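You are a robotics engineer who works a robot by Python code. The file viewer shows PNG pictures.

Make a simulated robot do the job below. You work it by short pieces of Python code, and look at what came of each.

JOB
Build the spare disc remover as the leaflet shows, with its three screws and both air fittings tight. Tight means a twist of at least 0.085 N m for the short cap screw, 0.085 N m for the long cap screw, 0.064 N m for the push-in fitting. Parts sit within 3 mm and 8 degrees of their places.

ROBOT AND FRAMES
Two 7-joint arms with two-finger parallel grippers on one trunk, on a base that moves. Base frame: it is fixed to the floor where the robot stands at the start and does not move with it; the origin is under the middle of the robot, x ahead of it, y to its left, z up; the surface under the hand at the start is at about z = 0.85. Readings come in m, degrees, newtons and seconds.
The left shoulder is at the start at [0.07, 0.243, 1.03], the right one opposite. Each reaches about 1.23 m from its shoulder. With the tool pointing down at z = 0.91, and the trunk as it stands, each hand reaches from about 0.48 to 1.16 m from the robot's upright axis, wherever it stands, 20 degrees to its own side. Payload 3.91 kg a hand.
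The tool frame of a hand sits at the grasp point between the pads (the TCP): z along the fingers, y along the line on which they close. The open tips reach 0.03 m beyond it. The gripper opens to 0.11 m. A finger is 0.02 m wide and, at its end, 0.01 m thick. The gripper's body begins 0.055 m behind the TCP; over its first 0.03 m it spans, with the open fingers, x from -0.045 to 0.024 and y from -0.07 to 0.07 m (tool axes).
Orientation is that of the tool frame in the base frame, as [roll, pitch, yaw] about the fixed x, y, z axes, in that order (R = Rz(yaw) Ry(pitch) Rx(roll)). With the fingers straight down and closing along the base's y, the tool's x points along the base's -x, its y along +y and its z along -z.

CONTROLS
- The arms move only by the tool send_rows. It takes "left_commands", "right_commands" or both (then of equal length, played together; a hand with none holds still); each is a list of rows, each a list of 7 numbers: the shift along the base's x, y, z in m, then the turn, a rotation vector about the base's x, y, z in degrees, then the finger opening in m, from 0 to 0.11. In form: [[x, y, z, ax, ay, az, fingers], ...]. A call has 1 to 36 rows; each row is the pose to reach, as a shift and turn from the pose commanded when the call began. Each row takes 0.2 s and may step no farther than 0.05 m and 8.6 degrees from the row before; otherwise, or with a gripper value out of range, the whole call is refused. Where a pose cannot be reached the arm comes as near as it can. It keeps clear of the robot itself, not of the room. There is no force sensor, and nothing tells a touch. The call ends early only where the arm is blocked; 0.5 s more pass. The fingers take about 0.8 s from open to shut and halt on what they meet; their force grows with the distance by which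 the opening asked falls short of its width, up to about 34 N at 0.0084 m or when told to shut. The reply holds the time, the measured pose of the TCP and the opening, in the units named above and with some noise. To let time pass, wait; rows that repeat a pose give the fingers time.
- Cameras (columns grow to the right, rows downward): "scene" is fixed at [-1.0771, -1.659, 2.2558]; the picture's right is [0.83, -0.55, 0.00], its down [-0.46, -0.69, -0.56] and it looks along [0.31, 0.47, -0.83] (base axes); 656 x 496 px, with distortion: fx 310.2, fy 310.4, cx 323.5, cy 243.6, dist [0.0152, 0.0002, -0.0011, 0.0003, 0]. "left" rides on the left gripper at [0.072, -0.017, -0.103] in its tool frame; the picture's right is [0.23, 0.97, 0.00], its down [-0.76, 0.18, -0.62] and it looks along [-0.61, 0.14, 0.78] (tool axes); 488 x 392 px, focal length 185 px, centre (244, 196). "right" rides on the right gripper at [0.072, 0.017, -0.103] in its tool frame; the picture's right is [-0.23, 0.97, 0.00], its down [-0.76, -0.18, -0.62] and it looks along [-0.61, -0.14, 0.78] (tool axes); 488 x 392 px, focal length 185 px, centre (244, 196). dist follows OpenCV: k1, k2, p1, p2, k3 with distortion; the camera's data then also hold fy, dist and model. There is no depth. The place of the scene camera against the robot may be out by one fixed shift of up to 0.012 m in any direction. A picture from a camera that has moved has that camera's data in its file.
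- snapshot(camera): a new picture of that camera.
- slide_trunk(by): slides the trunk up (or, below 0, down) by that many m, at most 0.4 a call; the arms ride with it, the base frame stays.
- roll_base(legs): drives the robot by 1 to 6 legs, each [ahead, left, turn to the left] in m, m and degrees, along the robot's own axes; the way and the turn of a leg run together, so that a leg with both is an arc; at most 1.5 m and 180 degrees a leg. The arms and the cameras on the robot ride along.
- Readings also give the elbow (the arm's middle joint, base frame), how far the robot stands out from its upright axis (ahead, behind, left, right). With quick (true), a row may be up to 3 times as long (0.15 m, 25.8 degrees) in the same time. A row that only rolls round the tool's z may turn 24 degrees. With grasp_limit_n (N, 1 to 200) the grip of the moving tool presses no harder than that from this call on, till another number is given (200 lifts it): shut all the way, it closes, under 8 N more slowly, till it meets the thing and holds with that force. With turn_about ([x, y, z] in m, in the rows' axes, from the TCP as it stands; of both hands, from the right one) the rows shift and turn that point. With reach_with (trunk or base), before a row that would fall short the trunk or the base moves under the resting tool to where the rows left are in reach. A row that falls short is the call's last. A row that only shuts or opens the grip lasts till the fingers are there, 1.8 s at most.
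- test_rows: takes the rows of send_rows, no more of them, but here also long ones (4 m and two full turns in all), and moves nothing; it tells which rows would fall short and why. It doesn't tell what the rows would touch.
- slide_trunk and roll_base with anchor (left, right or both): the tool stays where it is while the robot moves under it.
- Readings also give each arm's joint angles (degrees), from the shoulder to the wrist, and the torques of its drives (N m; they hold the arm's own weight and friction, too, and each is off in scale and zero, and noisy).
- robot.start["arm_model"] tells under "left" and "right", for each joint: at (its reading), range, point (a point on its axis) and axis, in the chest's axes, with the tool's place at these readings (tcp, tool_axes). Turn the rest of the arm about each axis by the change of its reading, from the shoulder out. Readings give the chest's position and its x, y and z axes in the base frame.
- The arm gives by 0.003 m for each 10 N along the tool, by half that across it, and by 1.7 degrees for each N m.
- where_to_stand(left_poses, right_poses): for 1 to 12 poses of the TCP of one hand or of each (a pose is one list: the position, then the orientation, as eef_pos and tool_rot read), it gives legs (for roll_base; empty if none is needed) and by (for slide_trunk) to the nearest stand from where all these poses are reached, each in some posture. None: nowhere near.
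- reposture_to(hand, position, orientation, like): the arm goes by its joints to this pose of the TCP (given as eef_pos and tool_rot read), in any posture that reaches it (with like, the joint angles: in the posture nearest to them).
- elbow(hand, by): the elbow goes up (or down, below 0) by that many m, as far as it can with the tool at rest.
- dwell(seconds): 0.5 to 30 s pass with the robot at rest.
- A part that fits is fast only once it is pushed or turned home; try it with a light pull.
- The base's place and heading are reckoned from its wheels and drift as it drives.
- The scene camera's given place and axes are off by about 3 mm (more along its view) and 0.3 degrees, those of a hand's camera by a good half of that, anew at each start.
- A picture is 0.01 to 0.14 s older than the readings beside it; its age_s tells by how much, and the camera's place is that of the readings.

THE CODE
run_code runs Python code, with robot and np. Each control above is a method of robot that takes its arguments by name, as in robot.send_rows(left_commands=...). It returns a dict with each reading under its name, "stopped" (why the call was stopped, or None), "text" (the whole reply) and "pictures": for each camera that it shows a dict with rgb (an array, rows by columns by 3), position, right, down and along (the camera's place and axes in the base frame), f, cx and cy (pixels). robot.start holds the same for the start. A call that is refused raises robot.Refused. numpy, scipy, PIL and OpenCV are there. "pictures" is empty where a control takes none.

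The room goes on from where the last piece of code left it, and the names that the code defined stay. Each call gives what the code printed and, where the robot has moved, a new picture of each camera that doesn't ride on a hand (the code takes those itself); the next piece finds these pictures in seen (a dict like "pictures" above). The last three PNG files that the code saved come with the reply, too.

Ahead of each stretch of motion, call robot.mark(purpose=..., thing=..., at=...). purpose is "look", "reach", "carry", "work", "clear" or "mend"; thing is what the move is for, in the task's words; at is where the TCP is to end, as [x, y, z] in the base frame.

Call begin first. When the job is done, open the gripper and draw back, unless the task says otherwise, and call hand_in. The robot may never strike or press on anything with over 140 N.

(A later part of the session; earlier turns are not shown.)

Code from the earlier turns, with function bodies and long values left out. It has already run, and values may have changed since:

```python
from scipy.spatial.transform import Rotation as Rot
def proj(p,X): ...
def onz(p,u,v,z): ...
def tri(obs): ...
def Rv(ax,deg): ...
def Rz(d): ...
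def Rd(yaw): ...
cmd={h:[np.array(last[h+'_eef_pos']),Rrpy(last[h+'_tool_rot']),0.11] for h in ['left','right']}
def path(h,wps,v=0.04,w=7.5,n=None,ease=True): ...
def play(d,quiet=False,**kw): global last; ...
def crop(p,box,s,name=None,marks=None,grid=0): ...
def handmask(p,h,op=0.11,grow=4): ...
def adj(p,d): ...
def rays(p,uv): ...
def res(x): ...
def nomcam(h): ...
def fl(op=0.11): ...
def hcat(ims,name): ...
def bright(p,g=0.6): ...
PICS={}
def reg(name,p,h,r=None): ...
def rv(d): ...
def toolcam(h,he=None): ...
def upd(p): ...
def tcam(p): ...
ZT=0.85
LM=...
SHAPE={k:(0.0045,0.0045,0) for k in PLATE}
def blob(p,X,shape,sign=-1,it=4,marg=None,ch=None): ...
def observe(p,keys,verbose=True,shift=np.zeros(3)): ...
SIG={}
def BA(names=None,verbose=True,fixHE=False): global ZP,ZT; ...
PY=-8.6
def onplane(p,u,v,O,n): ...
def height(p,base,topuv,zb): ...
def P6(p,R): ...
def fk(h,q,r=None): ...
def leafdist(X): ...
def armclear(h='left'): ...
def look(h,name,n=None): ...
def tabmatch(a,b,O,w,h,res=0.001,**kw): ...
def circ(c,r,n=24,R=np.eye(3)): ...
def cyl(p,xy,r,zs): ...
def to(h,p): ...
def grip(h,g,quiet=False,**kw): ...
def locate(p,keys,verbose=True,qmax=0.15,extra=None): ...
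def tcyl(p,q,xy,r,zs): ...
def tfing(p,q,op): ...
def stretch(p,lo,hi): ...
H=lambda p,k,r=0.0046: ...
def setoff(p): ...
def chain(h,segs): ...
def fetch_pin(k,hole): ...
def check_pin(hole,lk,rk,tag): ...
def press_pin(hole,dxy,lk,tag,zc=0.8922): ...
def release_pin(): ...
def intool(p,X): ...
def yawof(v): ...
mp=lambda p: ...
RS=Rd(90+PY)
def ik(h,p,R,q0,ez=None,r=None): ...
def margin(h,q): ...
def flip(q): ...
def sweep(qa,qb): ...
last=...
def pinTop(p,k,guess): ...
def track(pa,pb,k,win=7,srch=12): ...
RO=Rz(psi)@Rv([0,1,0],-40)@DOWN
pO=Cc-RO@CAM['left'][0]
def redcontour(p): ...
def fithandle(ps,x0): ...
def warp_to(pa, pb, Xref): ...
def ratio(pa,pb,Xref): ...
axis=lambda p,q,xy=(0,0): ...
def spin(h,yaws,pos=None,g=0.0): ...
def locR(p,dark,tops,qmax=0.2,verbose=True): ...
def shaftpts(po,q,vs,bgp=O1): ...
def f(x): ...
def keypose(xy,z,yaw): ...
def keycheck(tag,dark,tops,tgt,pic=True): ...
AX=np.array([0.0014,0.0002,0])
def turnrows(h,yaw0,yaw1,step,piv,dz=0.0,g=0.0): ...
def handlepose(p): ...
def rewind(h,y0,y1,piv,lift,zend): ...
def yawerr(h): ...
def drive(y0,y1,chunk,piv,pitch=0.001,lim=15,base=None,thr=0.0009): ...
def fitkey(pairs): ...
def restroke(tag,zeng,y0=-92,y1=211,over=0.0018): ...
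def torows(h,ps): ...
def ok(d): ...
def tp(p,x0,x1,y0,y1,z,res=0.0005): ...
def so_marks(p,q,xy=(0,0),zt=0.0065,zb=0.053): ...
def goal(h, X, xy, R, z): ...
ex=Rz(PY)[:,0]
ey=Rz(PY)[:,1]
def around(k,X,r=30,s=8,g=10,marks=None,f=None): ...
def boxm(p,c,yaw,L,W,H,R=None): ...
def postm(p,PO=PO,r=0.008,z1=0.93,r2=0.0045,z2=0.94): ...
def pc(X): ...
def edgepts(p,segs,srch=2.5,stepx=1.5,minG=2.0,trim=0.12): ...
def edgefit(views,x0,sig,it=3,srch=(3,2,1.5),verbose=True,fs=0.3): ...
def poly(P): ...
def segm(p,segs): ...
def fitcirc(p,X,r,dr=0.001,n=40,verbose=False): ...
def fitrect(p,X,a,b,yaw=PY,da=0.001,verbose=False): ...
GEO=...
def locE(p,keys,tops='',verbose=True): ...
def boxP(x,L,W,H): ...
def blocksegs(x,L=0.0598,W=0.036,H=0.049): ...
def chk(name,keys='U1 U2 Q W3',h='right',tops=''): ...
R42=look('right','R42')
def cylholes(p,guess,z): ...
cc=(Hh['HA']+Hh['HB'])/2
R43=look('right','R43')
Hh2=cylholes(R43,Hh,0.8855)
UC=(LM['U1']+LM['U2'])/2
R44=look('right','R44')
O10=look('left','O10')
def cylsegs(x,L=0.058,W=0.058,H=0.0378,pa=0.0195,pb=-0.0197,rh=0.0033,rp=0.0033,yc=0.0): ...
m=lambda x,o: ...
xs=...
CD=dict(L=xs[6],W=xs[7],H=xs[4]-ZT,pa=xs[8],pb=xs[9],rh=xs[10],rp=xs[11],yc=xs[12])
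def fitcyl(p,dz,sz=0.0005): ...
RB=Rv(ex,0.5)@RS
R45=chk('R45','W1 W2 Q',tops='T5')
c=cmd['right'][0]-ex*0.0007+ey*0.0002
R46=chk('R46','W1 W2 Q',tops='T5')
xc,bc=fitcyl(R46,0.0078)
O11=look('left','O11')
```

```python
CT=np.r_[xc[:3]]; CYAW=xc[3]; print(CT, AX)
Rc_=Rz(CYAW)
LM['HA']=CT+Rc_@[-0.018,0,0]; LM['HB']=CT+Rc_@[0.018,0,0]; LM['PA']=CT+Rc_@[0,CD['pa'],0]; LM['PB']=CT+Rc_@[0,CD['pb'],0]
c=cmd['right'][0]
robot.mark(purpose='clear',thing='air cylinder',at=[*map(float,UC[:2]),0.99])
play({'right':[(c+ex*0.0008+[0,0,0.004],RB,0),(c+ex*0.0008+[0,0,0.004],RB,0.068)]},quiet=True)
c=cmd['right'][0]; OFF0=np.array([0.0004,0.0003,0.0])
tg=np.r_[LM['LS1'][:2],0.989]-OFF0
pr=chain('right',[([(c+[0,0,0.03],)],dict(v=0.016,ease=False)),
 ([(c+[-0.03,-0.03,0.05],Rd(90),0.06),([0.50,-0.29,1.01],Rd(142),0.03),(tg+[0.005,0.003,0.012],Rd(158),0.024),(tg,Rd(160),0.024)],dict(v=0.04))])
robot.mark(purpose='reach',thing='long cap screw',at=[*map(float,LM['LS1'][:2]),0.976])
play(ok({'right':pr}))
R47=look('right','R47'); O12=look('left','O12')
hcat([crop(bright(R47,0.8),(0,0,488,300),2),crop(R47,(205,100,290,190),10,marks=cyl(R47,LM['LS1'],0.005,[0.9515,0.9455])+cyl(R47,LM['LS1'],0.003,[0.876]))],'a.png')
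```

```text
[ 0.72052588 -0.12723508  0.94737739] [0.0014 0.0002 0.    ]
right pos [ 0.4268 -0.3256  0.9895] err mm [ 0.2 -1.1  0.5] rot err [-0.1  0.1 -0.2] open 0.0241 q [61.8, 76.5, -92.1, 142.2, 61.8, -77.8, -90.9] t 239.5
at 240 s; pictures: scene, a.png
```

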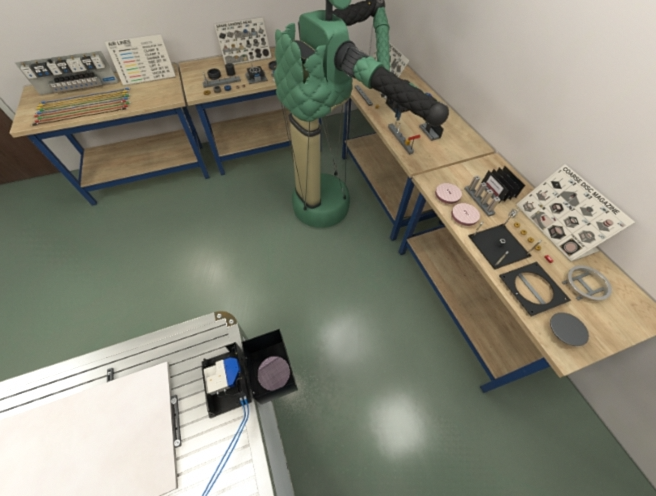

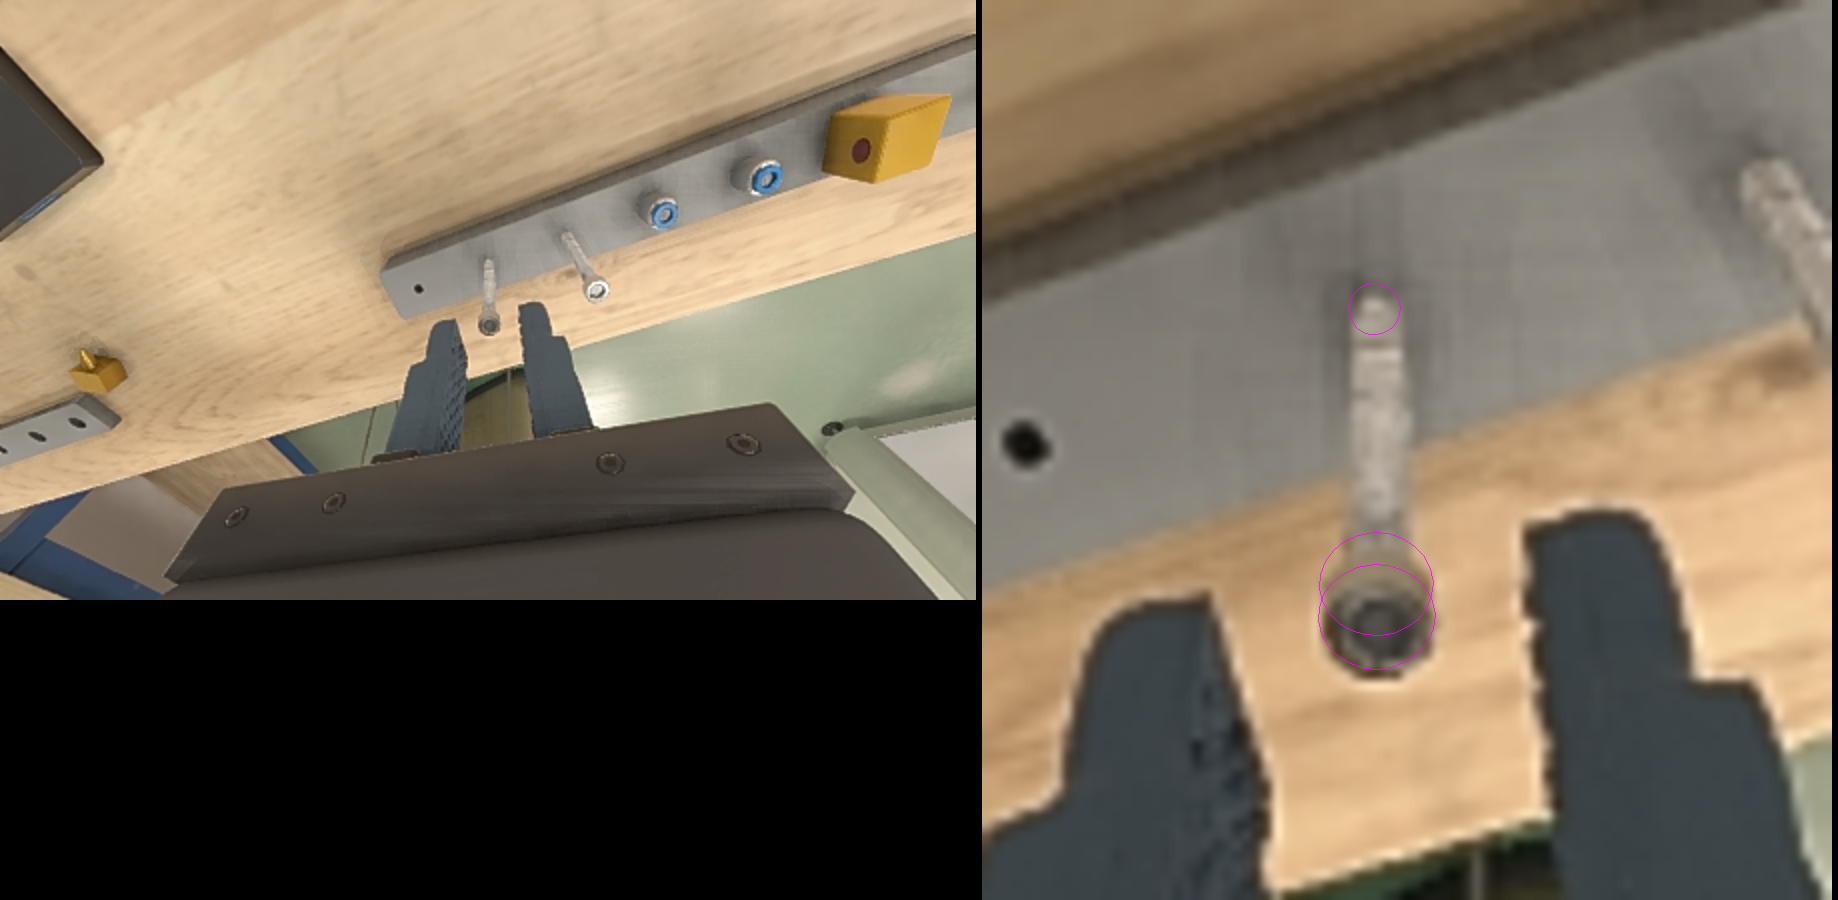

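```python
SH=onz(R47,209,144,0.876); print('short screw hole',SH,LM['SS'])
print(R47['t']-cmd['right'][0])
for z in (0.950,0.9515,0.953): 
    X=onz(R47,244,162.6,z); print(z,X,np.round(intool(R47,X)*1000,1), onz(R47,298.5,145,z), LM['LS2'])
print('foot',onz(R47,243.9,130.6,0.876))
ks=[k for k,p in PICS.items() if k[0]=='R' and 20<proj(p,LM['LS1'])[0]<470 and 20<proj(p,LM['LS1'])[1]<200 and np.linalg.norm(p['position']-LM['LS1'])<0.32]; print(ks)
hcat([around(k,LM['LS1'],14,12,0,marks=cyl(PICS[k],LM['LS1'],0.005,[0.9515,0.9455])) for k in ks[:5]],'a.png')
```

```text
short screw hole [ 0.43651357 -0.27933084  0.876     ] [ 0.43799507 -0.27931449  0.88912141]
[ 0.00017808 -0.00076355  0.00068912]
0.95 [ 0.42523229 -0.32314835  0.95      ] [-2.1 -1.6 39.7] [ 0.41433585 -0.36903723  0.95      ] [ 0.41641692 -0.36913203  0.95127557]
0.9515 [ 0.42591769 -0.32359101  0.9515    ] [-1.3 -1.4 38.2] [ 0.4151354  -0.36899916  0.9515    ] [ 0.41641692 -0.36913203  0.95127557]
0.953 [ 0.42660308 -0.32403366  0.953     ] [-0.5 -1.2 36.7] [ 0.41593494 -0.3689611   0.953     ] [ 0.41641692 -0.36913203  0.95127557]
foot [ 0.42675899 -0.32425175  0.876     ]
['R1', 'R11', 'R13', 'R14', 'R19', 'R26', 'R27', 'R28', 'R47']
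at 240 s; pictures: a.png
```

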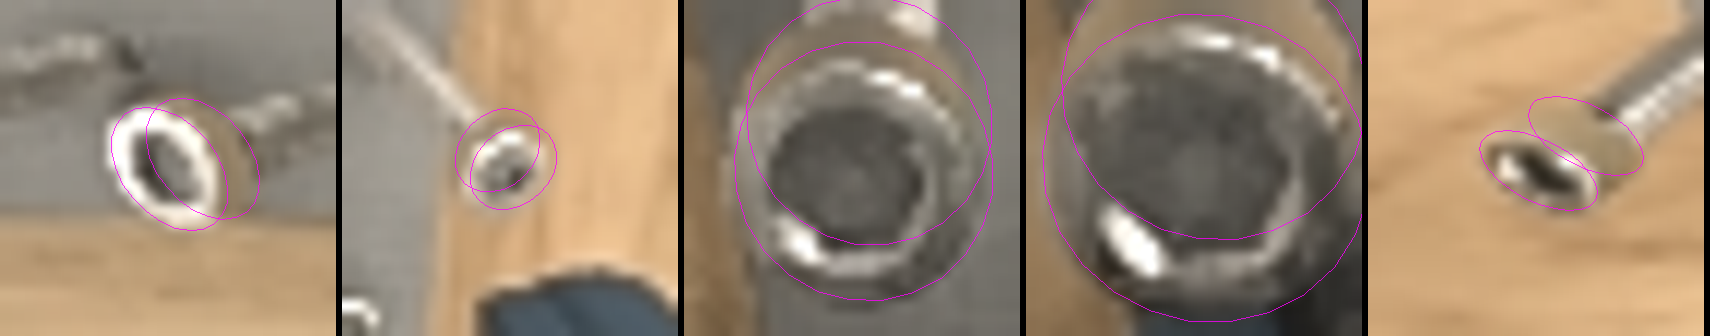

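```python
R_=Rd(160); c=cmd['right'][0]+R_@np.array([0.0001,-0.0013,0.0139])
play({'right':[(c+[0,0,0.008],R_,0.02),(c+[0,0,0.002],R_,0.018),(c,R_,0.014),(c,R_,0.0)]})
R48=look('right','R48')
hcat([crop(R48,(215,110,275,195),11,marks=tcyl(R48,R48,(-0.0014,-0.0001),0.005,[0.0243,0.0303])+tcyl(R48,R48,(-0.0014,-0.0001),0.003,[0.0998])),crop(R48,(215,110,275,195),11)],'a.png')
```

```text
right pos [ 0.4259 -0.3241  0.9747] err mm [-1.2 -0.7 -0.4] rot err [-0.1 -0.2 -0.3] open 0.0084 q [60.6, 75.8, -92.7, 141.4, 59.9, -76.9, -90.5] t 240.9
at 241 s; pictures: scene, a.png
```

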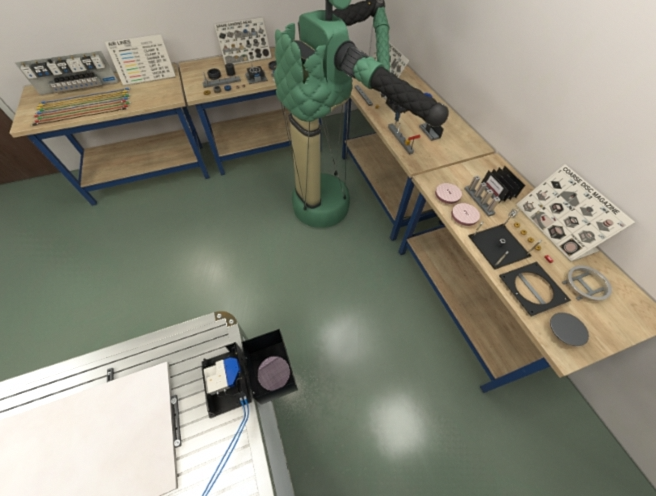

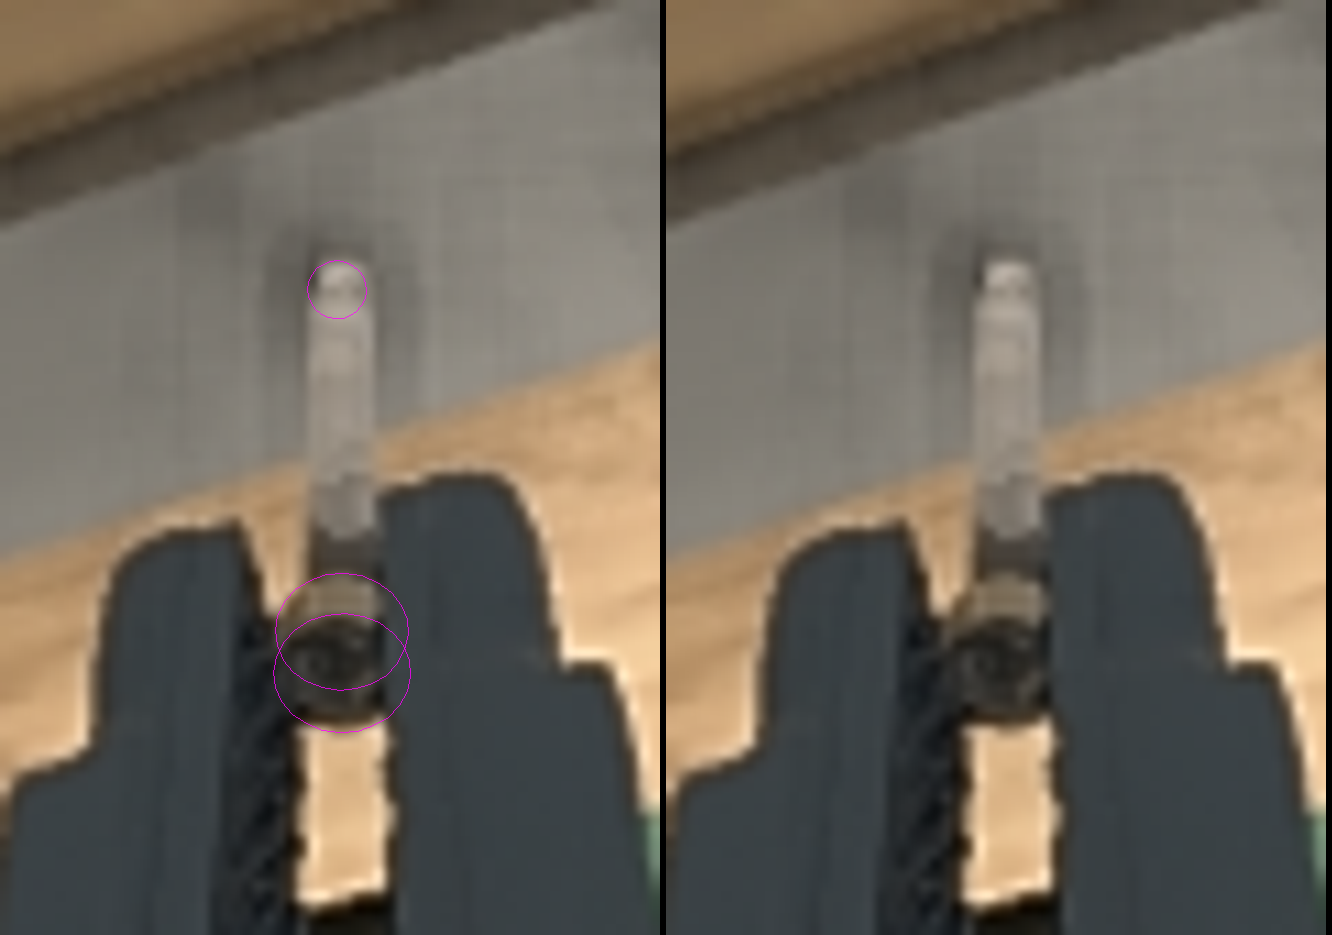

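```python
def fake(h,t,R):
    c,Rc=toolcam(h); q=dict(PICS['O12' if h=='left' else 'R48']); q['position']=t+R@c; q['right'],q['down'],q['along']=(R@Rc).T; q['t']=t;q['R']=R; return q
camL=pO+RO@toolcam('left')[0]
for dy,dp in [(0,0),(-15,0),(-20,0),(-24,0),(-24,5)]:
    R_=Rz(dy)@Rv(RO[:,1],-dp)@RO; t=camL-R_@toolcam('left')[0]; q=fake('left',t,R_)
    tips=[t+R_@[0,s*0.065,0.03] for s in(-1,1)]
    print(dy,dp,np.round(t,3),[np.round(proj(q,LM[k])).tolist() for k in ['HA','HB','PA','PB','Q','W2']],np.round(proj(q,LM['HA']+[0,0,0.03])),[round(np.linalg.norm((x-LM['HA'])[:2]),3) for x in tips],np.round(tips,3).tolist())
```

```text
0 0 [ 0.523 -0.085  1.017] [[151.0, 146.0], [142.0, 151.0], [159.0, 154.0], [131.0, 142.0], [197.0, 75.0], [144.0, 45.0]] [145. 166.] [np.float64(0.133), np.float64(0.22)] [[0.57, -0.133, 0.994], [0.509, -0.019, 0.994]]
-15 0 [ 0.538 -0.113  1.017] [[202.0, 161.0], [195.0, 166.0], [210.0, 167.0], [186.0, 160.0], [239.0, 90.0], [194.0, 74.0]] [198. 179.] [np.float64(0.14), np.float64(0.179)] [[0.571, -0.172, 0.994], [0.542, -0.045, 0.994]]
-20 0 [ 0.541 -0.123  1.017] [[218.0, 164.0], [211.0, 170.0], [225.0, 170.0], [203.0, 164.0], [253.0, 93.0], [208.0, 80.0]] [214. 182.] [np.float64(0.146), np.float64(0.166)] [[0.569, -0.184, 0.994], [0.551, -0.056, 0.994]]
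-24 0 [ 0.543 -0.131  1.017] [[230.0, 167.0], [224.0, 172.0], [237.0, 173.0], [215.0, 166.0], [264.0, 94.0], [220.0, 85.0]] [227. 185.] [np.float64(0.153), np.float64(0.157)] [[0.567, -0.194, 0.994], [0.558, -0.065, 0.994]]
-24 5 [ 0.546 -0.131  1.028] [[233.0, 150.0], [227.0, 156.0], [241.0, 156.0], [218.0, 150.0], [269.0, 73.0], [223.0, 62.0]] [230. 169.] [np.float64(0.149), np.float64(0.153)] [[0.571, -0.194, 1.007], [0.562, -0.064, 1.007]]
at 241 s; pictures: none, as the robot has not moved
```

```python
RO2=Rz(-21)@RO; pO2=camL+[-0.012,0,0]-RO2@toolcam('left')[0]
c=cmd['right'][0]; YA=230
g0=np.r_[LM['HB'][:2],1.078]-OFF0
pr=chain('right',[([(c+[0,0,0.032],)],dict(v=0.012,ease=False)),
 ([(c+[0.02,0.002,0.075],Rd(165)),([0.60,-0.31,1.095],Rd(195)),([0.715,-0.21,1.098],Rd(221)),(g0+[0,-0.008,0.012],Rd(YA))],dict(v=0.034,w=7.5,ease=False)),([(g0,)],dict(v=0.008,ease=False))])
pl=path('left',[(pO2,RO2,0.11)],v=0.02,w=4)
robot.mark(purpose='carry',thing='long cap screw',at=[*map(float,LM['HB'][:2]),0.982])
play(ok({'right':pr,'left':pl}))
R49=look('right','R49'); O13=look('left','O13')
hcat([crop(bright(R49,0.8),(170,60,320,200),7,marks=[proj(R49,LM[k]) for k in ['HA','HB','PA','PB']]),crop(bright(O13,0.9),(170,120,280,240),8,marks=[proj(O13,LM[k]) for k in ['HA','HB','PA','PB']])],'a.png')
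```

```text
right pos [ 0.7379 -0.1308  1.0794] err mm [-0.  -0.6  1.4] rot err [-0.2 -0.1 -0.1] open 0.0084 q [78.0, 41.1, -86.8, 107.8, 79.2, -88.3, -163.3] t 245.4
left pos [ 0.5292 -0.125   1.0202] err mm [-0.6 -0.2  2.8] rot err [0.2 0.1 0.3] open 0.1097 q [97.7, 1.8, -123.3, 125.1, -132.3, 88.7, -39.3] t 245.4
at 245 s; pictures: scene, a.png
```

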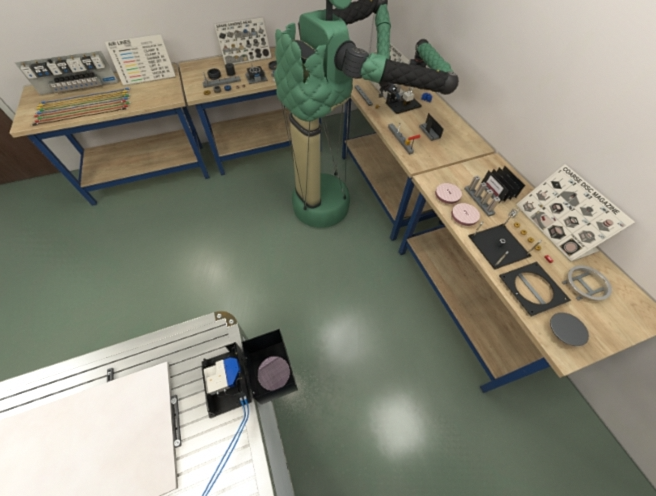

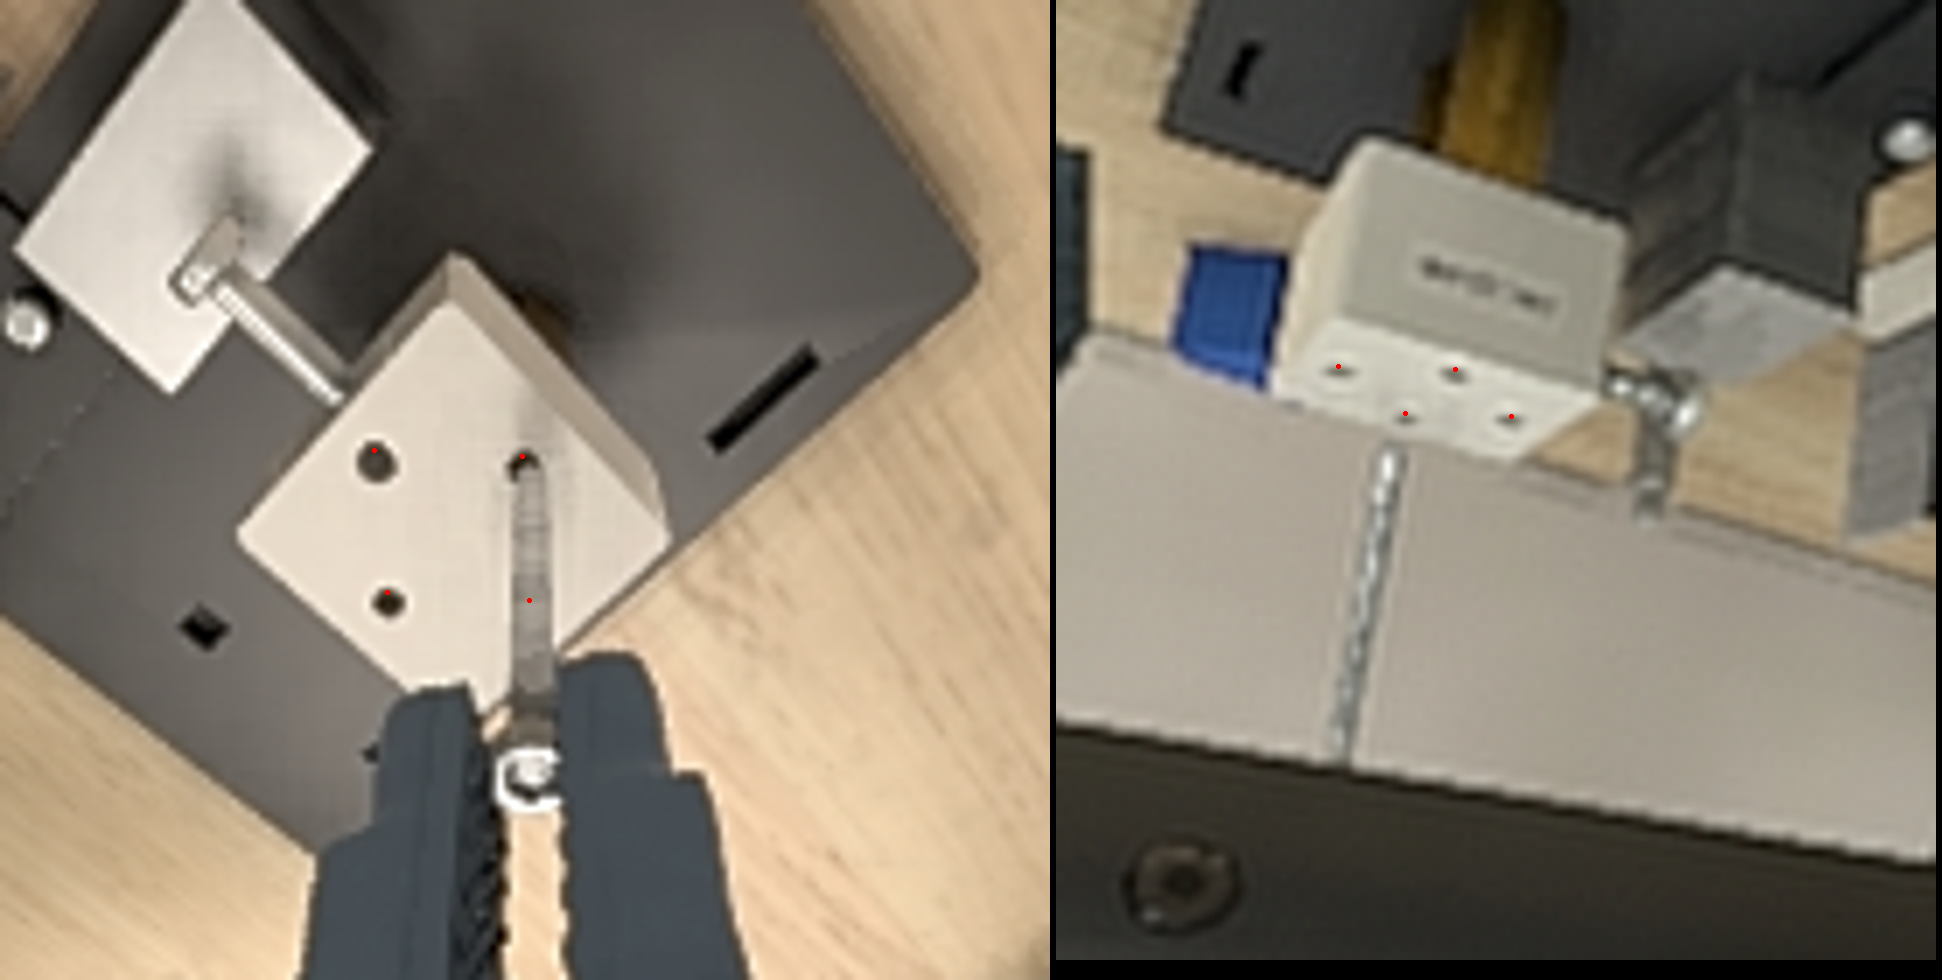

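```python
for k in ['HA','HB']: GEO[k]=('c',CD['rh']); SHAPE[k]=(0.0032,0.0032,0); SIG[k]=0.1
for k in ['PA','PB']: GEO[k]=('c',CD['rp']); SHAPE[k]=(0.0037,0.0037,0); SIG[k]=0.1
locE(R49,'HA PA Q W3'); print('off',np.round((R49['t']-cmd['right'][0])*1000,1))
locate(O13,'HA HB PA PB Q W2 W1'.split(),qmax=0.3)
def shank(p,tip,top,r=0.0029,f0=0.04,f1=0.9):
    a=np.array(tip);b=np.array(top);d=(b-a)/np.linalg.norm(b-a); n=np.cross(d,(a+b)/2-p['position']); n/=np.linalg.norm(n)
    return [(a+(b-a)*f0+s*r*n,a+(b-a)*f1+s*r*n) for s in(1,-1)]
hd=R49['t']+R49['R']@[-0.0012,-0.0001,0.0303]
x=edgefit([(R49,lambda x:shank(R49,[x[0],x[1],0.957],[x[2],x[3],hd[2]],x[4],0.1,0.8)),(O13,lambda x:shank(O13,[x[0],x[1],0.957],[x[2],x[3],hd[2]],x[5],0.08,0.72))],[*hd[:2],*hd[:2],0.003,0.003],[.003,.003,.0007,.0007,.001,.001])
print('tip',pc(np.r_[x[:2],0.957]),'head',pc(np.r_[x[2:4],hd[2]]),pc(hd),x[4:],'hole',pc(LM['HB']))
tp_=lambda p:[proj(p,circ([x[0],x[1],z],0.0025)) for z in (0.956,)]+[proj(p,circ(LM['HB'],0.0032))]
hcat([crop(R49,(230,115,262,150),24,marks=tp_(R49)),crop(O13,(198,160,230,195),24,marks=tp_(O13))],'a.png')
```

```text
fail HA
R49 d [ 1.85  1.38 -0.03  0.06  0.14  0.08] t [ 739.7 -129.4 1078.4] {'HA': 0.07, 'PA': 0.1, 'Q': 0.44, 'W3': 0.09}
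off [1.8 0.8 0.4]
 skip HB 0.54
O13 d [ 0.81 -0.11 -1.36 -0.05  0.04 -0.02] t [ 530.4 -125.4 1019. ] {'HA': 0.17, 'PA': 0.17, 'PB': 0.2, 'Q': 0.19, 'W2': 0.3, 'W1': 0.13}
edgefit n [26, 42] med res 0.23
tip [751.5 -17.8 957. ] head [ 755.1  -13.  1048.1] [ 750.   -18.4 1048.1] [2.90874145e-03 1.97850366e-05] hole [749.5 -18.  947.4]
at 245 s; pictures: a.png
```

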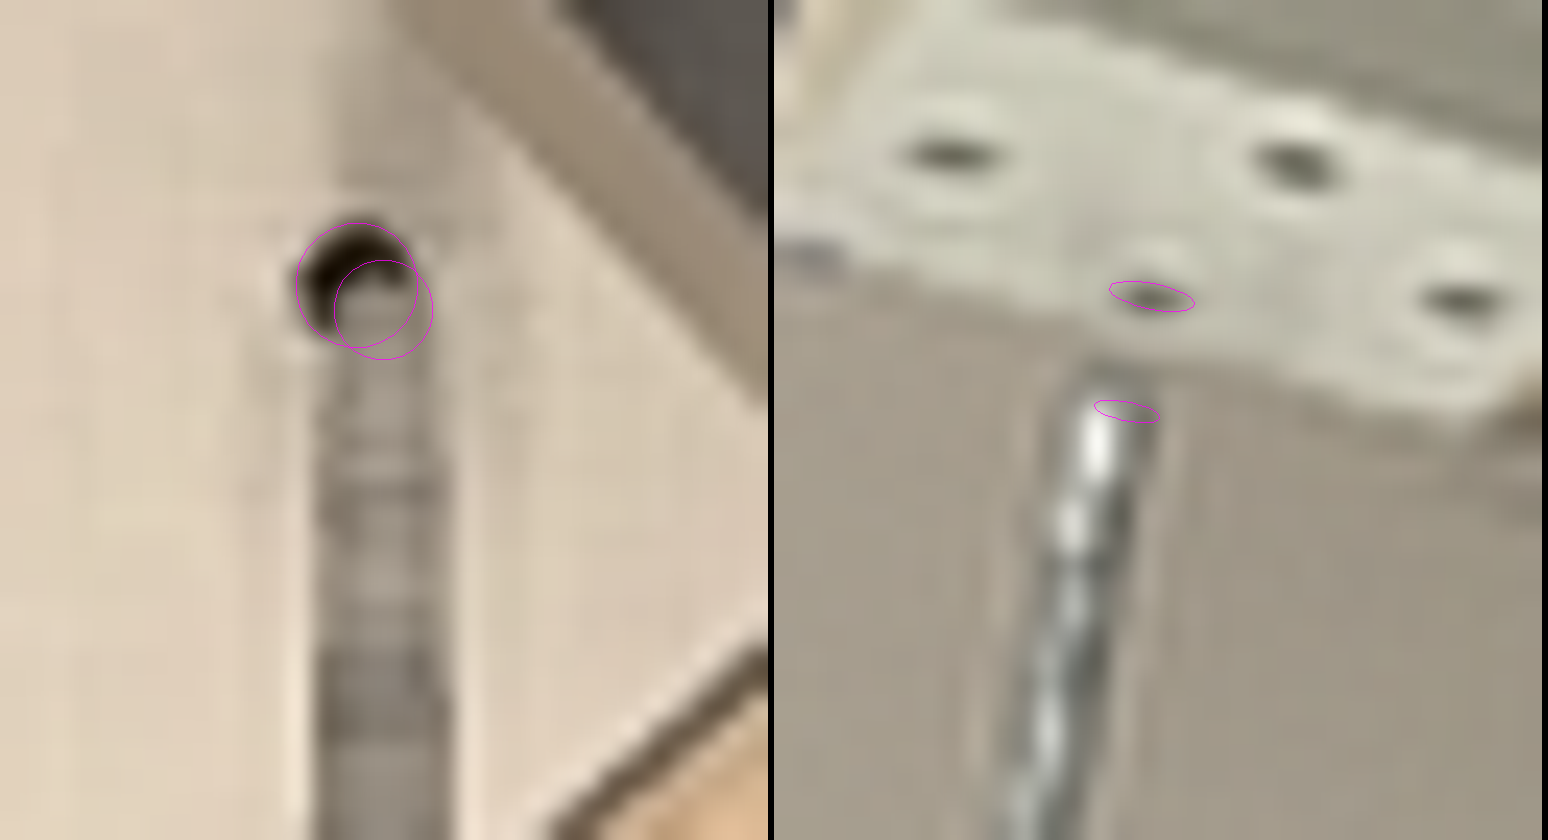

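```python
X,e=tri([(R49,245.5,127.8),(O13,211.8,175.0)]); print(pc(X),e,np.round(intool(R49,X)*1000,1),'hole',pc(LM['HB']), np.round(intool(R49,LM['HB'])*1000,1))
hcat([crop(O13,(190,160,235,220),15,marks=segm(O13,shank(O13,X,hd,0.003,0,1))+[proj(O13,X)]),crop(R49,(225,115,270,175),15,marks=segm(R49,shank(R49,X,hd,0.003,0,1))+[proj(R49,X)])],'a.png')
```

```text
[750.7 -19.  953.4] [array([0.2, 0.1]), array([0.1, 0. ])] [ -1.1   0.8 125. ] hole [749.5 -18.  947.4] [ -0.9  -0.8 131. ]
at 245 s; pictures: a.png
```

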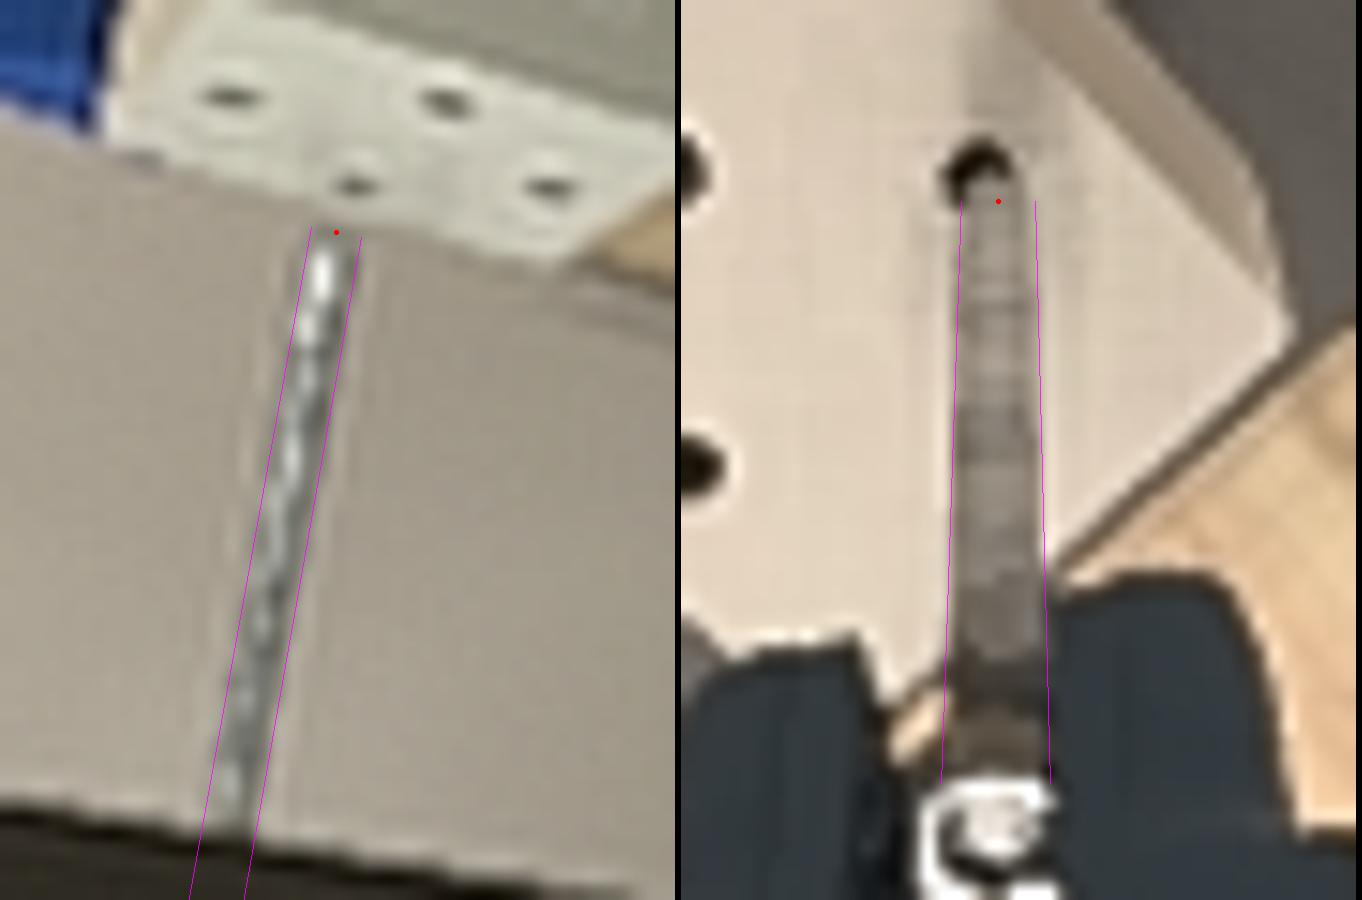

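```python
c=cmd['right'][0]-ex*0.0011+ey*0.0009; R_=Rd(YA)
play({'right':[(c+[0,0,-0.002],R_,0),(c+[0,0,-0.0045],R_,0)]})
tipT=np.array([-0.0011,0.0006,0.125])
def scheck(nr,nl,hole,keys):
    p=look('right',nr); o=look('left',nl); locE(p,keys); locate(o,'HA PA PB Q W2 W1'.split(),qmax=0.3,verbose=False)
    tp=p['t']+p['R']@tipT; print('tip',pc(tp),'hole',pc(LM[hole]),'off',np.round((p['t']-cmd['right'][0])*1000,1),last['right_joint torques'])
    hd=p['t']+p['R']@[-0.0012,-0.0001,0.0303]
    ims=[]
    for q in (p,o):
        u,v=np.round(proj(q,LM[hole])).astype(int); ims.append(crop(q,(u-15,v-12,u+15,v+22),24,marks=segm(q,shank(q,tp,hd,0.0029,0.02,1))+[proj(q,tp),proj(q,circ(LM[hole],0.0032))]))
    hcat(ims,'a.png'); return p,o,tp
R50,O14,tp=scheck('R50','O14','HB','HA PA Q W3')
```

```text
right pos [ 0.7363 -0.1306  1.074 ] err mm [-0.7 -1.5  0.5] rot err [-0.1 -0.  -0.1] open 0.0084 q [77.7, 41.1, -86.9, 107.9, 78.9, -88.1, -163.2] t 246.2
fail HA
R50 d [1.83 1.65 0.32 0.1  0.09 0.12] t [ 737.9 -129.  1074. ] {'HA': 0.15, 'PA': 0.04, 'Q': 0.43, 'W3': 0.12}
tip [748.8 -18.7 949.1] hole [749.5 -18.  947.4] off [0.9 0.1 0.5] [46.96, 1.99, 15.97, 6.06, 0.36, 0.17, 0.57]
at 246 s; pictures: scene, a.png
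```

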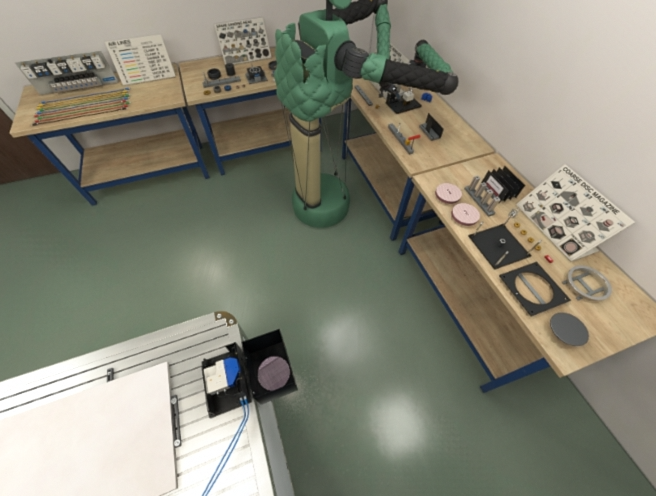

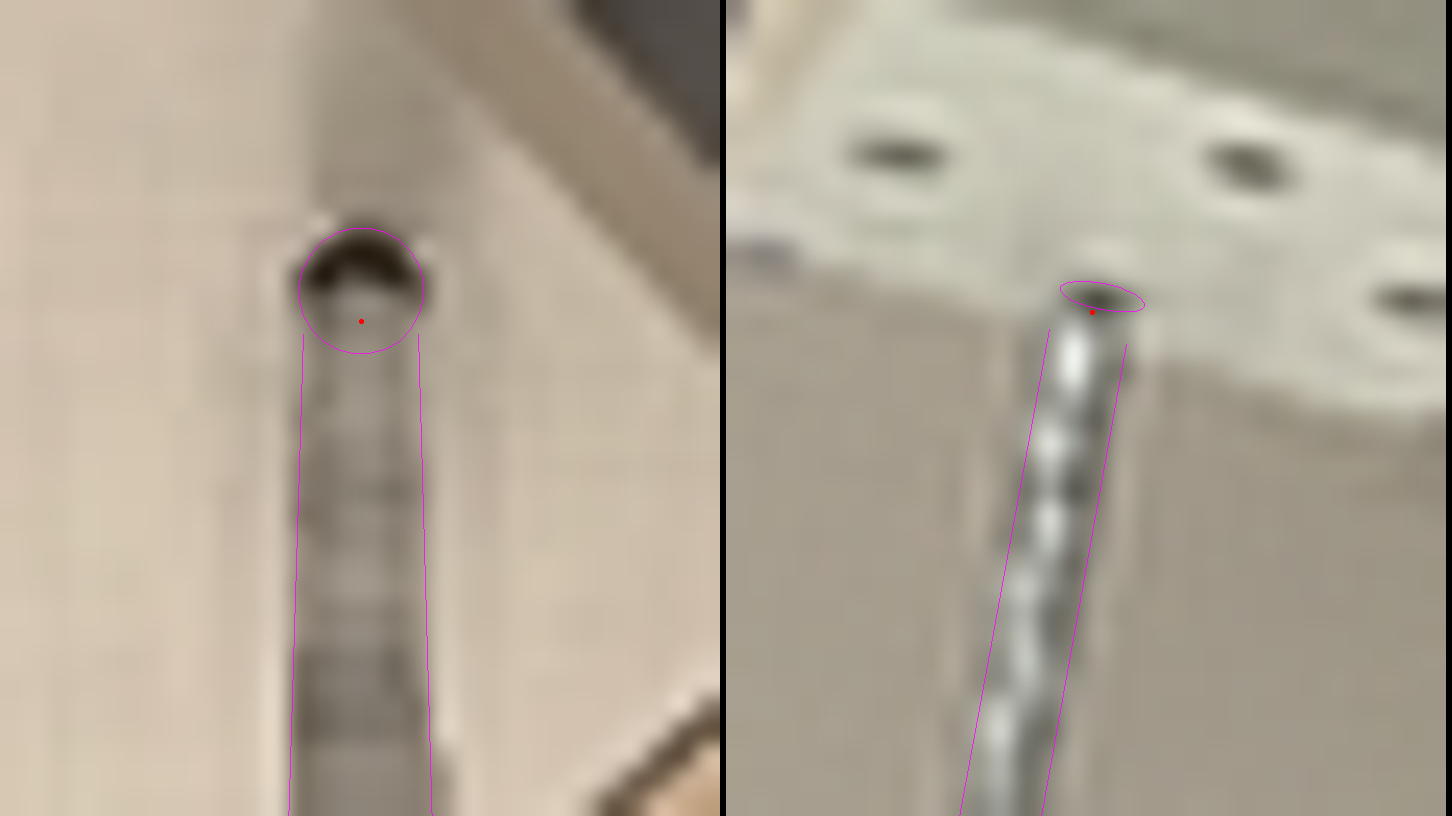

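```python
c=cmd['right'][0]+ex*0.0004+ey*0.0005
play({'right':[(c+[0,0,-0.001],R_,0),(c+[0,0,-0.003],R_,0),(c+[0,0,-0.005],R_,0)]})
R51,O15,tp=scheck('R51','O15','HB','HA PA Q W3')
```

```text
right pos [ 0.736  -0.13    1.0693] err mm [-1.4 -1.3  0.8] rot err [-0.1 -0.  -0.1] open 0.0084 q [77.3, 40.9, -87.0, 107.6, 78.6, -87.8, -163.2] t 247.1
fail HA
R51 d [ 2.8   1.62 -0.43  0.04  0.17  0.04] t [ 738.8 -128.  1068.2] {'HA': 0.15, 'PA': 0.17, 'Q': 0.34, 'W3': 0.06}
tip [749.2 -17.8 943.2] hole [749.5 -18.  947.4] off [ 1.3  0.7 -0.3] [47.44, 2.42, 16.13, 4.03, 0.45, 0.17, 0.51]
at 247 s; pictures: scene, a.png
```

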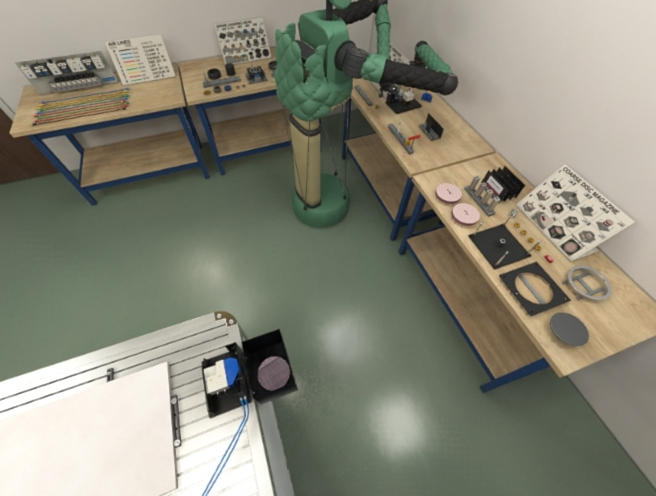

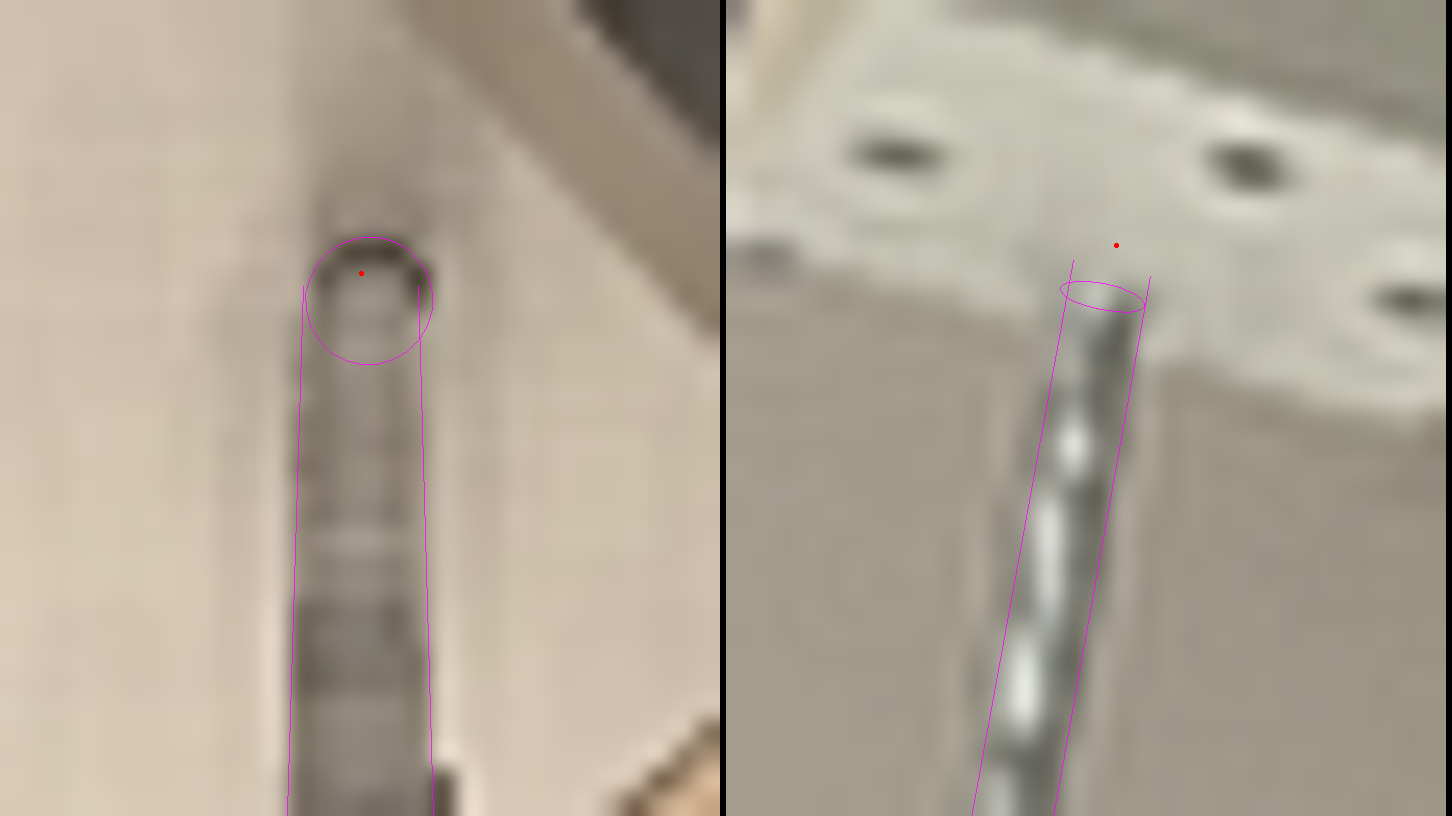

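```python
c=cmd['right'][0]; s=ex*0.0003-ey*0.0005
play({'right':[(c+s*f+[0,0,-z],R_,0) for f,z in ((.2,.005),(.5,.013),(.8,.021),(1,.026),(1,.0295),(1,.0325))]})
def hcheck(nr,hole,keys='HA PA Q W3'):
    p=look('right',nr); locE(p,keys,verbose=False); hd=p['t']+p['R']@hdT
    ye=np.degrees(Rot.from_matrix(p['R']@cmd['right'][1].T).as_rotvec())
    print('head bottom',pc(hd),'hole',pc(LM[hole]),'off',np.round((p['t']-cmd['right'][0])*1000,1),'rot',np.round(ye,2),last['right_joint torques'],last['right_opening']); return p
hdT=np.array([-0.0012,-0.0001,0.0303])
R52=hcheck('R52','HB')
```

```text
right pos [ 0.7376 -0.1287  1.0363] err mm [-0.1  0.5  0.3] rot err [-0.1 -0.  -0.1] open 0.0084 q [75.3, 40.5, -87.9, 106.5, 76.5, -86.0, -163.7] t 248.8
fail HA
head bottom [ 750.1  -17.1 1005.4] hole [749.5 -18.  947.4] off [ 2.4  1.1 -0.3] rot [-0.14  0.22  0.  ] [46.29, 2.49, 16.13, 5.36, 0.48, -0.13, 0.49] 0.0084
at 249 s; pictures: scene
```

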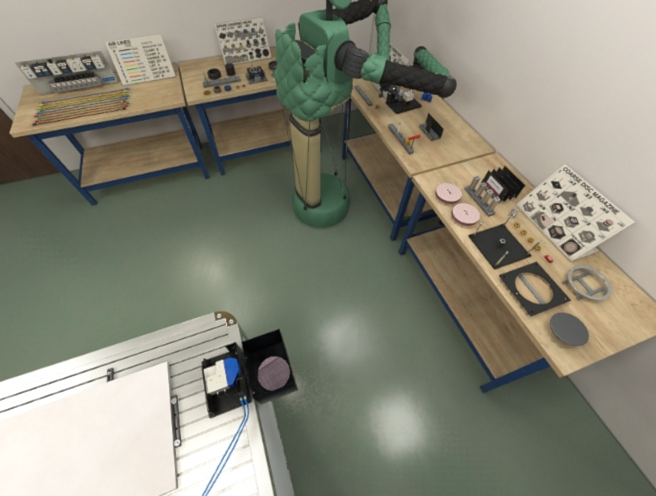

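```python
c=cmd['right'][0]; s=-ex*0.0003-ey*0.0005
play({'right':[(c+s*f+[0,0,-z],R_,0) for f,z in ((.4,.006),(.8,.017),(1,.028),(1,.038),(1,.045),(1,.0485),(1,.0508))]})
R53=hcheck('R53','HB','PA Q W3'); O16=look('left','O16')
hcat([crop(bright(R53,0.8),(130,40,360,230),4),crop(O16,(180,130,260,220),10)],'a.png')
```

```text
right pos [ 0.7368 -0.1288  0.985 ] err mm [-0.5  0.9 -0.2] rot err [-0.2 -0.1 -0.1] open 0.0084 q [72.2, 39.9, -89.3, 104.6, 73.4, -83.3, -164.3] t 250.4
head bottom [749.1 -17.6 953.9] hole [749.5 -18.  947.4] off [ 1.5  1.3 -1. ] rot [-0.24 -0.02  0.12] [46.42, 2.73, 15.63, 7.3, 0.35, 0.21, 0.35] 0.0084
at 250 s; pictures: scene, a.png
```

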